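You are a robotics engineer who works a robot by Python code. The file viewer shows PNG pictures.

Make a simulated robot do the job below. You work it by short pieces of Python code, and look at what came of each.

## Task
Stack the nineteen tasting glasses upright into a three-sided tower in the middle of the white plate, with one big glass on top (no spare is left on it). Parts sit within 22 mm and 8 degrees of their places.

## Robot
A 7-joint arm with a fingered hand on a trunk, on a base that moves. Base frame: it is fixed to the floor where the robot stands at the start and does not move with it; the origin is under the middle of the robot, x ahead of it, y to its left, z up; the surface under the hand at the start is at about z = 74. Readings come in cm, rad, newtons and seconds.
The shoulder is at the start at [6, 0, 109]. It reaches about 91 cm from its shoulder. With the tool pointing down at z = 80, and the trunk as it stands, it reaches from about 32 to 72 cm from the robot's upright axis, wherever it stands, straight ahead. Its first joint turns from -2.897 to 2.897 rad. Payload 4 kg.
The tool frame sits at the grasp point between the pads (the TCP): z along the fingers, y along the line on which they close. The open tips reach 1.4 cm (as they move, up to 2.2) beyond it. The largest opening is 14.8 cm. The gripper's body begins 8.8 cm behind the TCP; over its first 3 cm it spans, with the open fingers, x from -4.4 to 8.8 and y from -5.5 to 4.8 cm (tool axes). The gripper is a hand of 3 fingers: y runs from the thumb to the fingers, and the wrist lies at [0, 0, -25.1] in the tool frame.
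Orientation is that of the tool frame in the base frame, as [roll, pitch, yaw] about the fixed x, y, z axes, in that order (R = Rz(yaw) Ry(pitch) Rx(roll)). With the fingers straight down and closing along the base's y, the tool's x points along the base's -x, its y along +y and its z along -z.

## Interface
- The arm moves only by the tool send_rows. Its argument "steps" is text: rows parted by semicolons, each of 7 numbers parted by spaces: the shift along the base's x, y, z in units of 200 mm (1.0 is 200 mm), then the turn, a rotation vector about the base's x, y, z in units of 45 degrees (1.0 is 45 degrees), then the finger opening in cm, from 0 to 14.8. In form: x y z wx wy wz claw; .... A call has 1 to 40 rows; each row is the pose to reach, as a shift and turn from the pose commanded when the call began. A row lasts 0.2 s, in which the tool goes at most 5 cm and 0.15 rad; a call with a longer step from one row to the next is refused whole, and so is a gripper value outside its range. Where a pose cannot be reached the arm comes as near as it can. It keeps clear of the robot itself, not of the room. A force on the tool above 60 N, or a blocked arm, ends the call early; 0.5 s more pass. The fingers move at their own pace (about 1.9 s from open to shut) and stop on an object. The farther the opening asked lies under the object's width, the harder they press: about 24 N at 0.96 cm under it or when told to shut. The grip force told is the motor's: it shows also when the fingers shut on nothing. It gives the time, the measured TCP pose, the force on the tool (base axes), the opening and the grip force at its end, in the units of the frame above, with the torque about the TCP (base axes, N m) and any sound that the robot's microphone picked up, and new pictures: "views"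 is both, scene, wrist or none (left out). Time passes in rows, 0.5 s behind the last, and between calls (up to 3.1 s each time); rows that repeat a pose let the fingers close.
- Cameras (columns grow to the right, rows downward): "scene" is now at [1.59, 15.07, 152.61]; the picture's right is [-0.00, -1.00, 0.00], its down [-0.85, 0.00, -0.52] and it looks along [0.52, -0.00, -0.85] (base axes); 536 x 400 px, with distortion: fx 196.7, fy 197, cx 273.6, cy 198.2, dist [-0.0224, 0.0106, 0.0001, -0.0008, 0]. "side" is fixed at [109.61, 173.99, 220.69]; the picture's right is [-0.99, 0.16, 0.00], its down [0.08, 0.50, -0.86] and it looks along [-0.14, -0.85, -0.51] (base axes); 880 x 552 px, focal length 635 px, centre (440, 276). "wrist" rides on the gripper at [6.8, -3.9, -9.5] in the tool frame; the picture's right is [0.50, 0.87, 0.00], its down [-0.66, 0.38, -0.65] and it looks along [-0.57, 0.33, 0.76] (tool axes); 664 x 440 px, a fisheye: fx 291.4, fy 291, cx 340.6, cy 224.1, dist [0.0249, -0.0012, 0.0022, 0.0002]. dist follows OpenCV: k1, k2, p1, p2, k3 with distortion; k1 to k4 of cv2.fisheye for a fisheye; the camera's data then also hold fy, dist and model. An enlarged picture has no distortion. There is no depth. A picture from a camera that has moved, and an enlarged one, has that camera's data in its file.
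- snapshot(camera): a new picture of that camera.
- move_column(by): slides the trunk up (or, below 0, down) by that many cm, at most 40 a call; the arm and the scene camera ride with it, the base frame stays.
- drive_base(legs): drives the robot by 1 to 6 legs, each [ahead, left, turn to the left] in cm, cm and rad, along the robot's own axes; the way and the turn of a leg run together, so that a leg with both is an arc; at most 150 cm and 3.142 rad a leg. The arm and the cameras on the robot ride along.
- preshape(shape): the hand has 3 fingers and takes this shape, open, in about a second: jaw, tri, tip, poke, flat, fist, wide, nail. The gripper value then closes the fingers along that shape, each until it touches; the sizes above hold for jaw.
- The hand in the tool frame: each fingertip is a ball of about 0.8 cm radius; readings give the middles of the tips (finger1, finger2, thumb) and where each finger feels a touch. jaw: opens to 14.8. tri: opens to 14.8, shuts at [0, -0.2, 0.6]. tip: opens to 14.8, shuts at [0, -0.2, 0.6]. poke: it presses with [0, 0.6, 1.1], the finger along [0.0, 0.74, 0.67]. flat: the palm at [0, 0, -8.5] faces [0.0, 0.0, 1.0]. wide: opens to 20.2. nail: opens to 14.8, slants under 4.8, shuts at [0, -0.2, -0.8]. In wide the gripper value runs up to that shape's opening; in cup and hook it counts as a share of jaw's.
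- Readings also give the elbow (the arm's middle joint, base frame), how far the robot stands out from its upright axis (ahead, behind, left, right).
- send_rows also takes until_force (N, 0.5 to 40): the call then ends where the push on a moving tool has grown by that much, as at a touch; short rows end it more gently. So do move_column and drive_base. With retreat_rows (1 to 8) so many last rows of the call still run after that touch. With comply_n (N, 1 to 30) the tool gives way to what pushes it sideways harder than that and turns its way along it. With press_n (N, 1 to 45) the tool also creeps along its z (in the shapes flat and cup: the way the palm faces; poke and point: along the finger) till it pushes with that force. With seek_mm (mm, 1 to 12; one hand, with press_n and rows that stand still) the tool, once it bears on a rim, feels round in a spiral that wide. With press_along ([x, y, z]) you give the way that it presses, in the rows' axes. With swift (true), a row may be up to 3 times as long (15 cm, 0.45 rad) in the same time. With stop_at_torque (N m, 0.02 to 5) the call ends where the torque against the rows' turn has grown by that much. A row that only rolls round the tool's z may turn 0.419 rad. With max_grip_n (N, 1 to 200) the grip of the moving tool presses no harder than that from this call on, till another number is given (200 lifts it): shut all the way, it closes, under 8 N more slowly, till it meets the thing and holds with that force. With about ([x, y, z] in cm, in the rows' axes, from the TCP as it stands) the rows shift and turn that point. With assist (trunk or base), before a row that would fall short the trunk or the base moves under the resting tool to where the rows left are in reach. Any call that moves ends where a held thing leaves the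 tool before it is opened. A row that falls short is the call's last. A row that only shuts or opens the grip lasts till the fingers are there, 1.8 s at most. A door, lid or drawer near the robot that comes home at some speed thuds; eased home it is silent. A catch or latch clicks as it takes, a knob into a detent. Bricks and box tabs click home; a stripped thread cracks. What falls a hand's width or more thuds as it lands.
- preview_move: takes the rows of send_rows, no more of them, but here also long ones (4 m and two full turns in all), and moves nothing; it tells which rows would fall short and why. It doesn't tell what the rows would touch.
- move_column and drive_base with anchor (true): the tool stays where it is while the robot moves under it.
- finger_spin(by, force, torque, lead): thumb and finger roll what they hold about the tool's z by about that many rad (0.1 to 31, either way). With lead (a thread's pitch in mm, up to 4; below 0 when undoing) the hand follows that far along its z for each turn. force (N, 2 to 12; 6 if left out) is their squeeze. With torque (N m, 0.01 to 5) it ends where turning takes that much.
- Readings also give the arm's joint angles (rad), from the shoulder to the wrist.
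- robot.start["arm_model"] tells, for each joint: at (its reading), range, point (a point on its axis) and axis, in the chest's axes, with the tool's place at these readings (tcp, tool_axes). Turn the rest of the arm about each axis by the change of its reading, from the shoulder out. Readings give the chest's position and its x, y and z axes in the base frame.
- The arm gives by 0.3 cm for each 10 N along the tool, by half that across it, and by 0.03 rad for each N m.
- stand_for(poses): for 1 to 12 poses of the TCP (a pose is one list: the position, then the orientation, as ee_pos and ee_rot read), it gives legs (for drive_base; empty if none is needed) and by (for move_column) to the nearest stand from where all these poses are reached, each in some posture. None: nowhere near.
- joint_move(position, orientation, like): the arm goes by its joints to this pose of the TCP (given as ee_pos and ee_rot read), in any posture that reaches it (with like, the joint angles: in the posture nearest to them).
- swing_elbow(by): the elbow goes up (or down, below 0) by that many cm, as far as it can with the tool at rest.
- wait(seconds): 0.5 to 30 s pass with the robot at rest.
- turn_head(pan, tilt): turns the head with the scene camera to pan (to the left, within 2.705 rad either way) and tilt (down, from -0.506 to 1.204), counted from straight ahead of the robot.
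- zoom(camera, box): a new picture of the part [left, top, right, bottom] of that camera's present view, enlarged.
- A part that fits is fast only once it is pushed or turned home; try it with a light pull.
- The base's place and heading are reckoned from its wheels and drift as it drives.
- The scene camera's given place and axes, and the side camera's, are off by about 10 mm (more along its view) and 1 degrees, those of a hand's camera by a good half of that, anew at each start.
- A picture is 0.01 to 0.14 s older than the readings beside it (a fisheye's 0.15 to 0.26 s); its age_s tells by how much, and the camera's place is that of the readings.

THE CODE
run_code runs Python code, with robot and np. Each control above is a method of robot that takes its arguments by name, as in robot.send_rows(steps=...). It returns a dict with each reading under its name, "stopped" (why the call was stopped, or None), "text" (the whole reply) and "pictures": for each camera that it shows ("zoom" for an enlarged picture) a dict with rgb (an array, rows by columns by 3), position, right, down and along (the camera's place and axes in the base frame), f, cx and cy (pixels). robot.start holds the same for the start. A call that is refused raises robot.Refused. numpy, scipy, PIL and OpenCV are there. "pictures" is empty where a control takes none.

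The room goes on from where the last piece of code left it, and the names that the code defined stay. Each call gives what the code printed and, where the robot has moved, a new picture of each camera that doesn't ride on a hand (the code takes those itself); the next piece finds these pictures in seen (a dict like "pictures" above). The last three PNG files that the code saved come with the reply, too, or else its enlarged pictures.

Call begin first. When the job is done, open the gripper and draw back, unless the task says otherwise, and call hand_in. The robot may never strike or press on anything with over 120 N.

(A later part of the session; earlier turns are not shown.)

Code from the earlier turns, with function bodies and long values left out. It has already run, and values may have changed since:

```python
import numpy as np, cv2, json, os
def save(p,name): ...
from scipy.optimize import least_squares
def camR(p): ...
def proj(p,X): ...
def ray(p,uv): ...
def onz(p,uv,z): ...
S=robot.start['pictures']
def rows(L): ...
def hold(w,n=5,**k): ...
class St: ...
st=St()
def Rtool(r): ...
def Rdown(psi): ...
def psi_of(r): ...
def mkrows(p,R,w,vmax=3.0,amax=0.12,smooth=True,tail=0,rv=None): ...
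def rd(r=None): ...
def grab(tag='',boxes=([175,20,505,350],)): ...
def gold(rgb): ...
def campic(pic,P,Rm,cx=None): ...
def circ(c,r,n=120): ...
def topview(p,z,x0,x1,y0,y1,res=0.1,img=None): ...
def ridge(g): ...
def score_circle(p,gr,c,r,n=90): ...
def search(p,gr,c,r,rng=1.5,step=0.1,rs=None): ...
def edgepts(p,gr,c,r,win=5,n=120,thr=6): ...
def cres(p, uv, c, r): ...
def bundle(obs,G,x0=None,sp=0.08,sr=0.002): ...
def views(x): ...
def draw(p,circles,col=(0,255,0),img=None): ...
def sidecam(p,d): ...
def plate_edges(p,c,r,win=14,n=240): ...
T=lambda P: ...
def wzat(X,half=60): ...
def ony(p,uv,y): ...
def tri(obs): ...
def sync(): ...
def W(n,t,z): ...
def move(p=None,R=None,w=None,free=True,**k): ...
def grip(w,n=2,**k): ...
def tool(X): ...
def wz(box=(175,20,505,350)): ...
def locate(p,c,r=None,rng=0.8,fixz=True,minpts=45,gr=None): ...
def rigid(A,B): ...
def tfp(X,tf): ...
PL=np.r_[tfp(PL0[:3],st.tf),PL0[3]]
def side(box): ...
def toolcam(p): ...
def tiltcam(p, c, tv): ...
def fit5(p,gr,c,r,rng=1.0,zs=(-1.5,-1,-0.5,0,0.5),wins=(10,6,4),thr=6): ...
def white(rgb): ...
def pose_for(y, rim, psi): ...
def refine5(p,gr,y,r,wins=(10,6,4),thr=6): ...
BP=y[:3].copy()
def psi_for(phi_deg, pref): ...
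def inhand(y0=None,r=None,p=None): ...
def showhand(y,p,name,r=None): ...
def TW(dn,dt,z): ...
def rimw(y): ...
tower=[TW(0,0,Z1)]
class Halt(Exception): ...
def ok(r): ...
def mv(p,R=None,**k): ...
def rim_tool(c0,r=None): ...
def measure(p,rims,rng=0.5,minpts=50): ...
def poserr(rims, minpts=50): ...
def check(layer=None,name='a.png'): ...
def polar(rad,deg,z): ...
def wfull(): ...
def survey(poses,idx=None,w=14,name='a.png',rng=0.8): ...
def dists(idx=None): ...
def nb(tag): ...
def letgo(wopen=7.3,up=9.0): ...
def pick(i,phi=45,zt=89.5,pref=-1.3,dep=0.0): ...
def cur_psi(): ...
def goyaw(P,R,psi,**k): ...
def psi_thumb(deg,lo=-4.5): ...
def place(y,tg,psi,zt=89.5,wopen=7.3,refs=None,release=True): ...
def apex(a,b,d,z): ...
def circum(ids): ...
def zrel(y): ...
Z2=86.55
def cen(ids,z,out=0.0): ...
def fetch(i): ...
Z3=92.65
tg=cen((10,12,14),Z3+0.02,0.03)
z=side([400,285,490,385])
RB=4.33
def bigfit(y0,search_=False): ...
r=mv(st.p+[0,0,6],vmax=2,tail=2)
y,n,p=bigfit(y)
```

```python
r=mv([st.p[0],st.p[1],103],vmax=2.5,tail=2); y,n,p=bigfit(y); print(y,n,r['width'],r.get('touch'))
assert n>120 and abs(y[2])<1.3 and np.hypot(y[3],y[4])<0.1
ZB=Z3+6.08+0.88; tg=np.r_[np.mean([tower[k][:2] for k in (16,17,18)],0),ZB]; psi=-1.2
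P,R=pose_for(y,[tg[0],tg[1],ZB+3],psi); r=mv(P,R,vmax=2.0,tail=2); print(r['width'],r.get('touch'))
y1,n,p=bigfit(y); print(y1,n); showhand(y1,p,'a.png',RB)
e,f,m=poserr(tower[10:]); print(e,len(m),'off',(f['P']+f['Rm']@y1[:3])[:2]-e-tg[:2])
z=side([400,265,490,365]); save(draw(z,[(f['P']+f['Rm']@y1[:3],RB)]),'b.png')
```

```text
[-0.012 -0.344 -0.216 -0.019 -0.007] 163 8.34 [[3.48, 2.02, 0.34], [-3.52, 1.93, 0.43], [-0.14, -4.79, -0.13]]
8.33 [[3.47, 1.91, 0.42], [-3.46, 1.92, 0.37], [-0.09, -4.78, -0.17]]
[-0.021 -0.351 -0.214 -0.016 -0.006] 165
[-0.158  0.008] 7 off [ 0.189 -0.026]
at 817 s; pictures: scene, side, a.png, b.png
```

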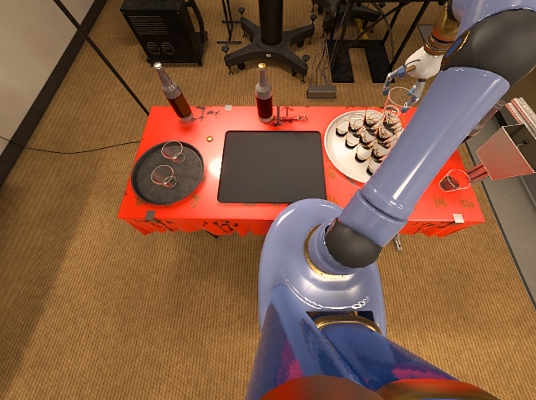

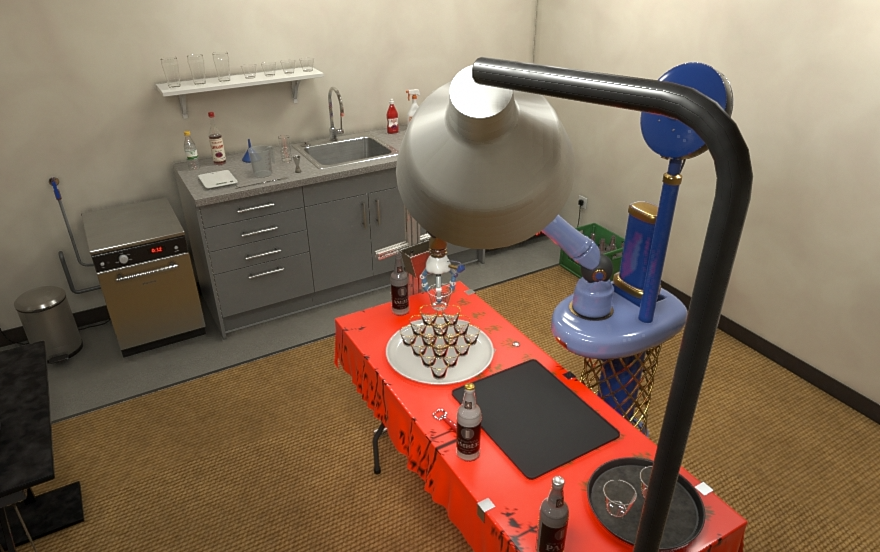

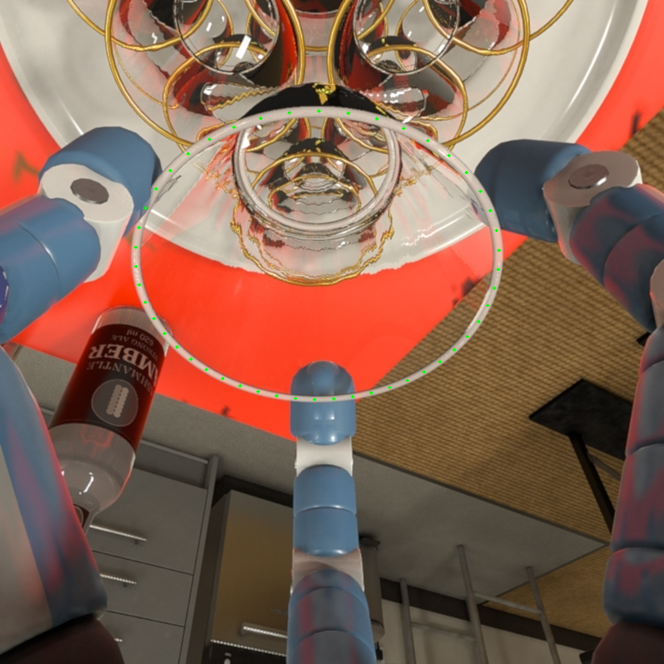

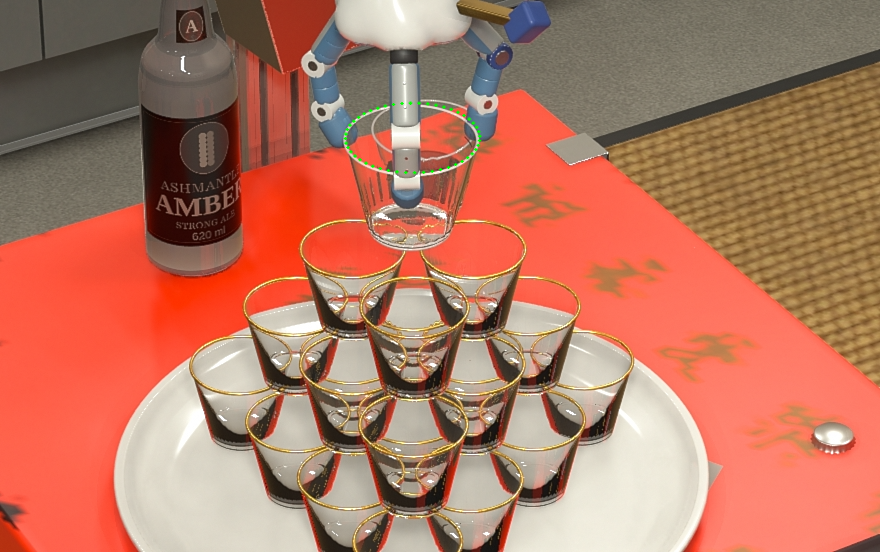

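```python
y=y1
P,R=pose_for(y,[tg[0]-0.1,tg[1],ZB+0.45],psi); r=mv(P,R,vmax=0.8,tail=3)
y,n,p=bigfit(y); e,f,m=poserr(tower[10:]); print(y,n,'off',(f['P']+f['Rm']@y[:3])[:2]-e-tg[:2],'z',(f['P']+f['Rm']@y[:3])[2])
for i in range(8):
    r=mv(st.p+[0,0,-0.1],vmax=0.1,smooth=False,tail=7,free=False)
    y1,n,p=bigfit(y); print(r['mean force'],y1,n,rimw(y1))
    if r['mean force'][2]>0.45 or y1[2]<y[2]-0.06: break
z=side([410,275,470,335]); save(z,'a.png')
```

```text
[-0.021 -0.355 -0.219 -0.016 -0.005] 160 off [-0.043 -0.103] z 100.06435452414175
[-0.24, -0.4, -0.21] [-0.021 -0.355 -0.218 -0.016 -0.005] 160 (array([ 78.058, -17.601, 100.   ]), array([ 0.   ,  0.001, -1.   ]))
[0.17, -0.3, -0.07] [-0.022 -0.355 -0.218 -0.016 -0.005] 159 (array([ 78.035, -17.606,  99.819]), array([ 0.   ,  0.001, -1.   ]))
[0.03, 0.08, 0.15] [-0.021 -0.355 -0.219 -0.016 -0.005] 160 (array([ 78.03 , -17.583,  99.787]), array([ 0.   ,  0.001, -1.   ]))
[-0.11, -0.37, 0.0] [-0.022 -0.355 -0.232 -0.014 -0.003] 161 (array([ 78.04 , -17.544,  99.664]), array([-0.002,  0.003, -1.   ]))
[0.1, 0.31, 0.34] [-0.032 -0.387 -0.29  -0.006  0.003] 159 (array([ 77.97 , -17.578,  99.609]), array([-0.012,  0.005, -1.   ]))
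at 827 s; pictures: scene, side, a.png
```

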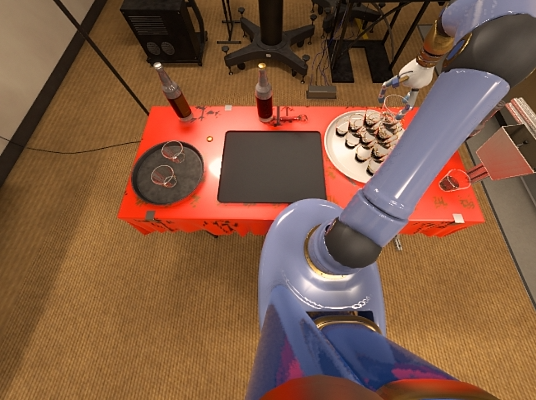

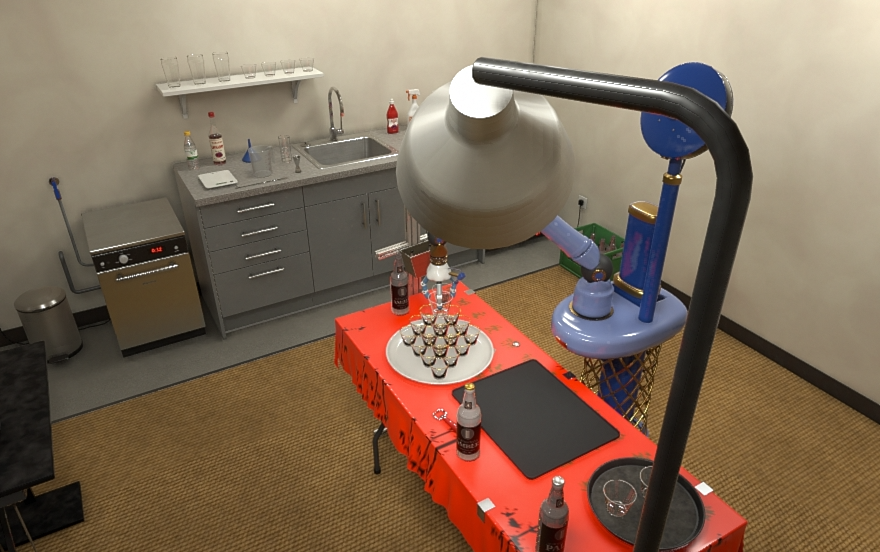

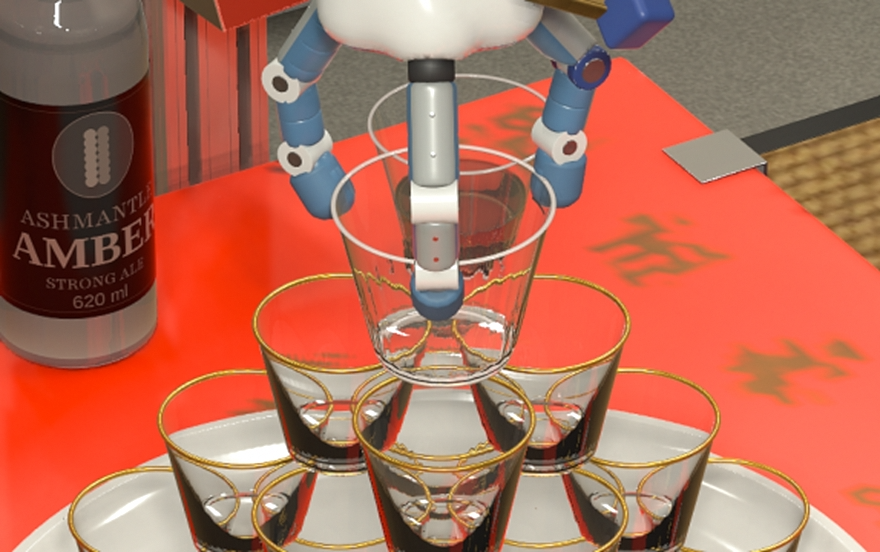

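```python
r=grip(11.5,5); print(r['width'],r.get('touch'))
y2,n,p=bigfit(y1); print(y2,n,rimw(y2))
mv(st.p+[0,0,3.5],vmax=0.8,tail=1,free=False)
r=mv(np.r_[tg[:2]+W(-1,1,0)[:2],108],Rdown(-1.2),w=14,vmax=2,tail=2); rd()
p=wz((150,0,530,380)); gr=ridge(white(p['rgb']))
yb,n=refine5(p,gr,np.r_[rimw.__call__(y2)[0]*0+[78.0,-17.58,99.65],0,0],RB,wins=(6,4,3)); print('big',yb,np.degrees(yb[3:]),n)
save(draw(p,[(yb[:3],RB)]),'a.png')
z=side([390,275,490,390]); save(draw(z,[(yb[:3],RB)]),'b.png')
```

```text
11.34 None
[ 0.001 -0.419 -0.299 -0.016 -0.005] 166 (array([ 77.929, -17.559,  99.609]), array([ 0.   ,  0.001, -1.   ]))
t 832.3 pos [77.07, -17.04, 107.87] rot [3.141, -0.004, 1.94] F [0.0, 0.2, 0.4] w 13.95 gf 0.0 q [0.606, 0.607, 0.188, 1.164, -0.106, 1.384, -0.415]
big [ 77.978 -17.584  99.754   0.009   0.005] [0.509 0.296] 115
at 832 s; pictures: scene, side, a.png, b.png
```

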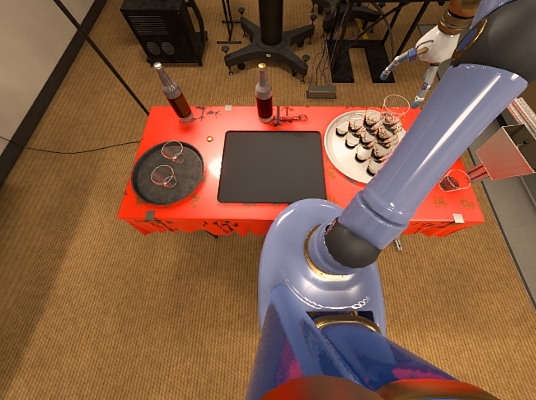

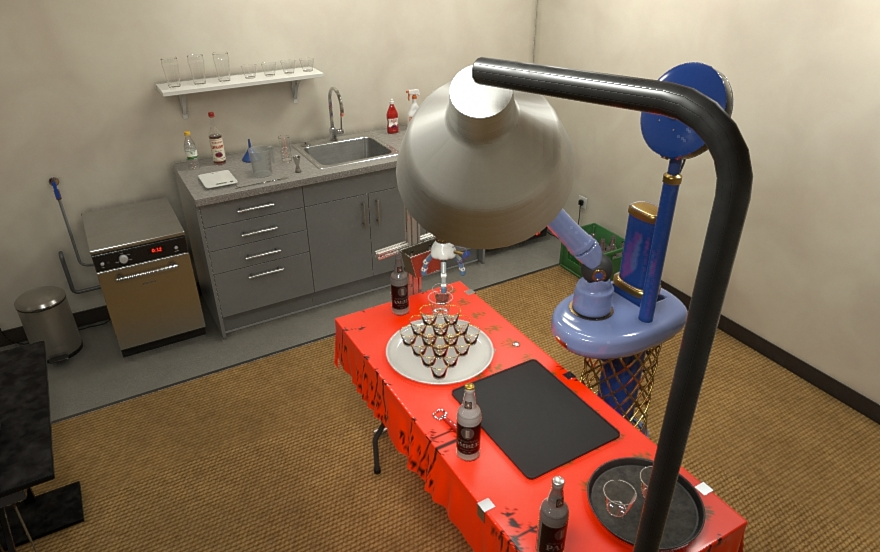

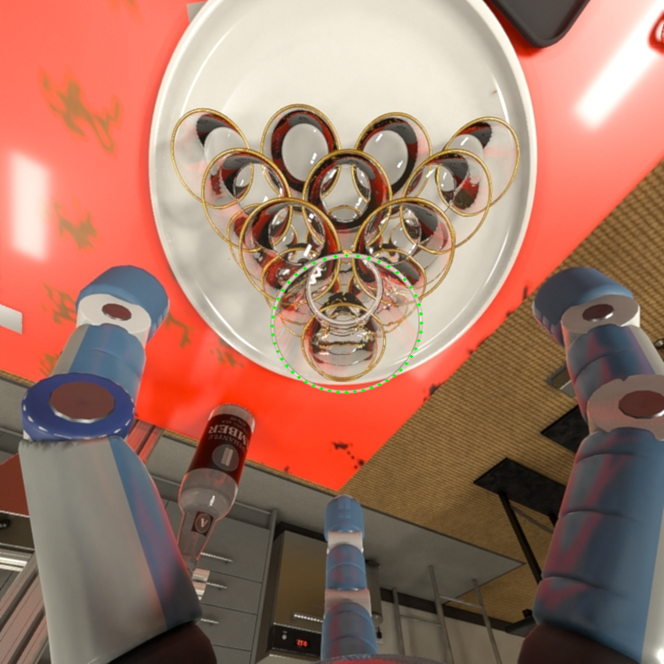

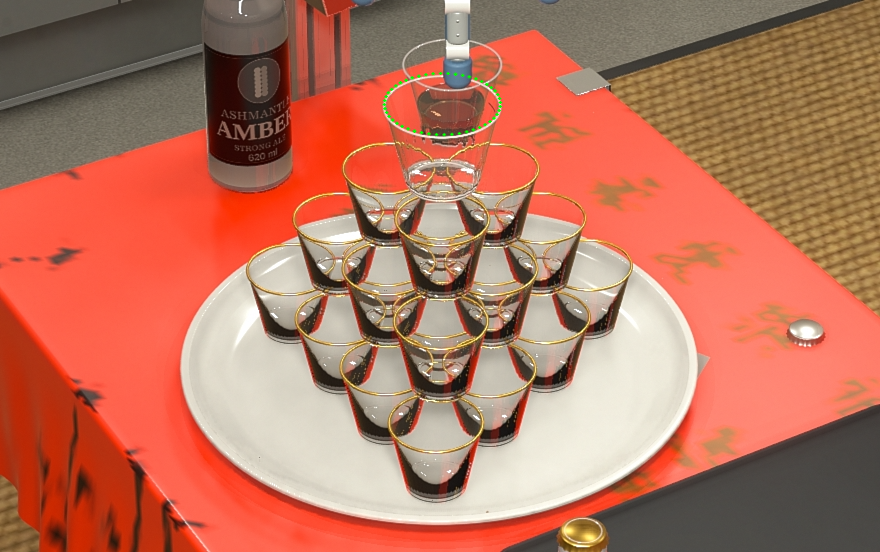

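```python
yp=PL.copy()
for it in range(2):
    E=plate_edges(p,yp[:3],yp[3],win=7)
    s=least_squares(lambda y:cres(p,E,[y[0],y[1],PL[2]],y[2]),[yp[0],yp[1],yp[3]],loss='soft_l1'); yp=np.r_[s.x[:2],PL[2],s.x[2]]
m=measure(p,tower,rng=0.4,minpts=60); e=np.median([m[k][0][:2]-tower[k][:2] for k in m],0)
print('plate',yp,len(E),'tower centre',np.mean([c[:2] for c in tower],0)+e,'big',yb[:2])
print({k:tuple(np.round(m[k][0][:2]-e-tower[k][:2],2).tolist()) for k in m})
mv(W(52,-12,108),Rdown(-1.5),w=14.8,vmax=3); r=mv(W(48,-5,105),vmax=3,tail=1); rd()
z1=side([390,275,490,390])
r=robot.wait(seconds=20); st.r=r; print(r['text'][-300:])
z2=side([390,275,490,390])
A=cv2.GaussianBlur(z1['rgb'].astype(np.float32),(0,0),1.5); B=cv2.GaussianBlur(z2['rgb'].astype(np.float32),(0,0),1.5)
print('max change over 20 s',np.abs(A-B).max(),np.percentile(np.abs(A-B),99.9))
save(z2,'a.png')
now=robot.snapshot(camera='side')['pictures']['side']['rgb']
save(cv2.resize(np.hstack([S['side']['rgb'][240:552,320:760],now[240:552,320:760]]),None,fx=1.8,fy=1.8,interpolation=cv2.INTER_CUBIC),'b.png')
save(robot.zoom(camera='scene',box=[310,85,430,195])['pictures']['zoom'],'c.png')
```

```text
plate [ 78.368 -17.781  76.463  20.34 ] 176 tower centre [ 78.257 -17.509] big [ 77.978 -17.584]
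{3: (0.02, 0.01), 4: (0.01, -0.03), 8: (0.0, 0.03), 9: (0.02, -0.08), 10: (0.0, -0.02), 12: (-0.04, 0.01), 14: (-0.01, 0.01), 15: (0.02, -0.03), 16: (-0.03, 0.0), 17: (-0.05, 0.03), 18: (-0.06, -0.02)}
t 837.7 pos [46.55, 12.4, 105.04] rot [3.139, 0.002, 1.64] F [0.5, 0.1, 0.3] w 14.82 gf 0.1 q [0.075, -0.002, 0.471, 2.112, -0.002, 1.031, 0.714]
: [25.35, -8.35, 143.54]
trunk travel left (down, up): [-53.4, 5.6]
robot x, y, heading: [17.5, -13.07, 0.381]
stands out: [44.0, 35.2, 32.9, 30.9]
chest position: [17.26, -13.14, 109.87]
chest axes: [[0.9276, 0.3736, 0.0], [-0.3736, 0.9276, -0.0001], [0.0, 0.0001, 1.0]]
head pan, tilt: [0.0, 1.199]
max change over 20 s 16.952438 1.2867737
at 858 s; pictures: scene, side, a.png, b.png, c.png
```

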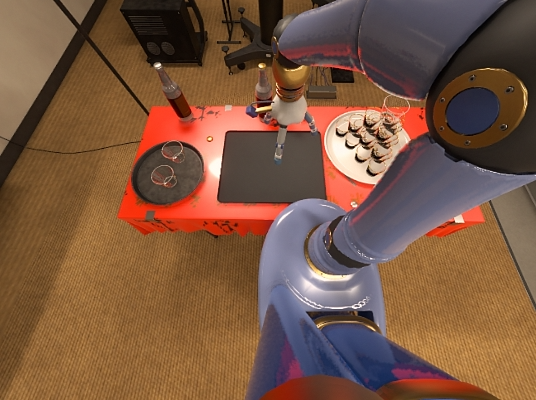

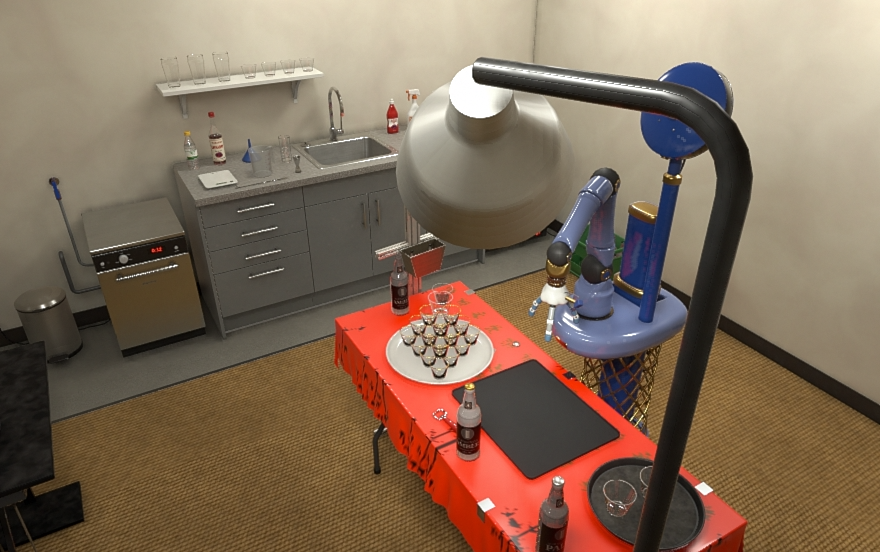

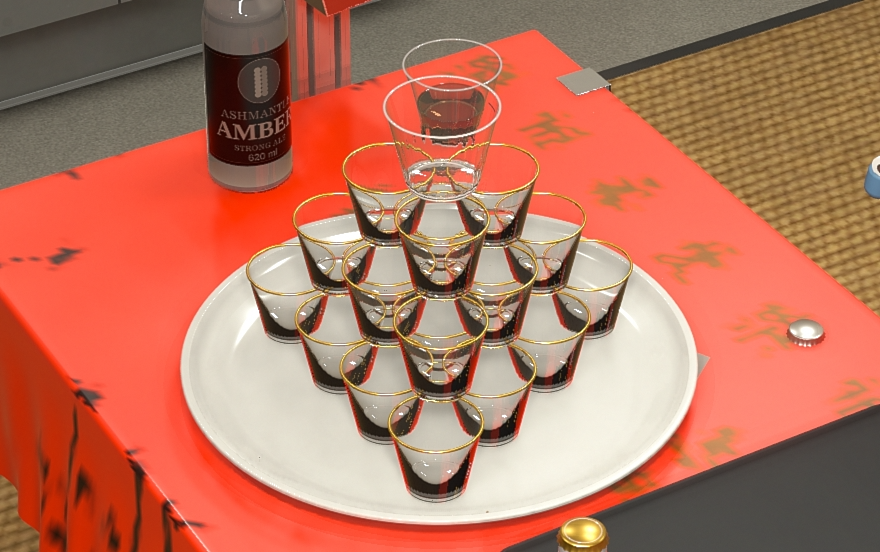

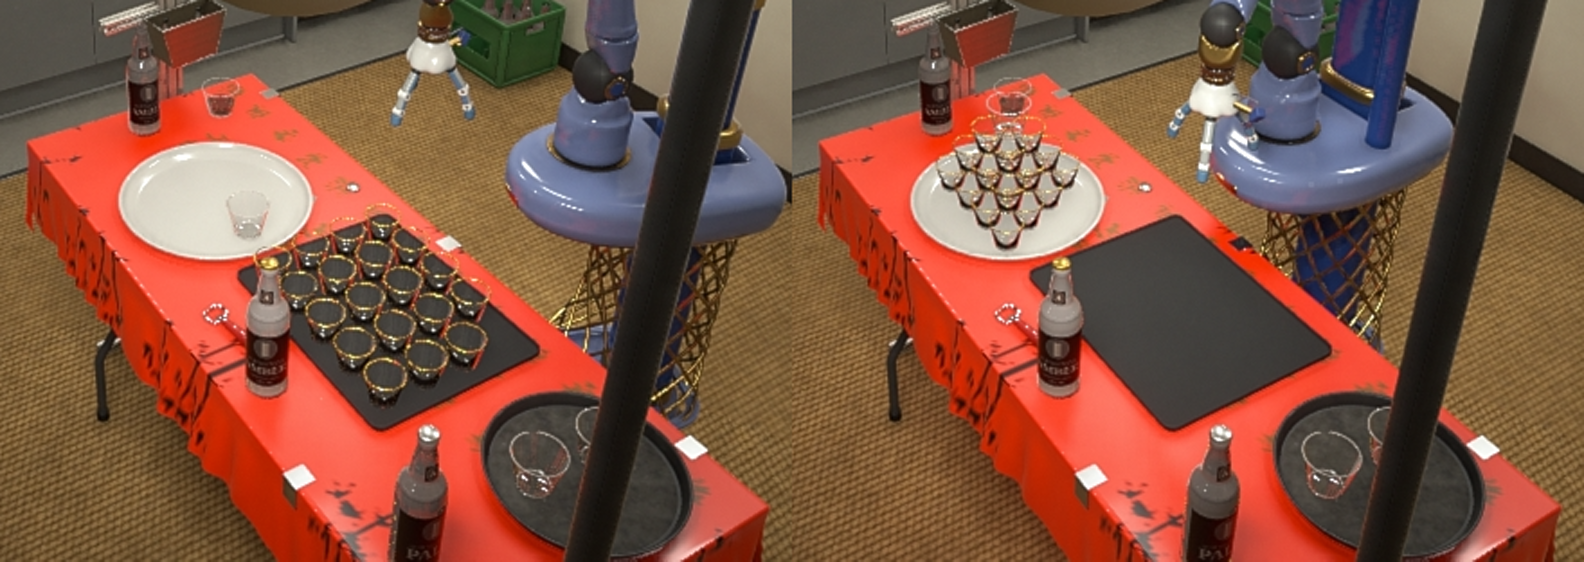

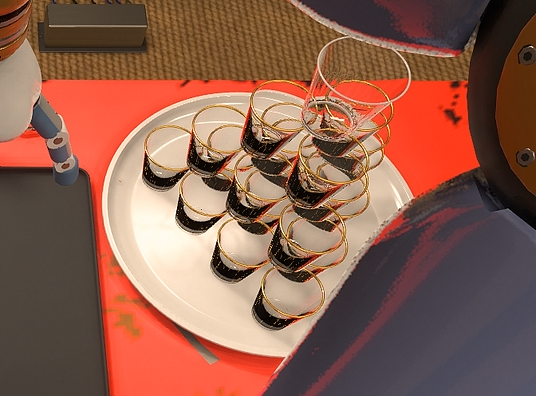

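Request:
hand_in()

```text
Handed in.
```

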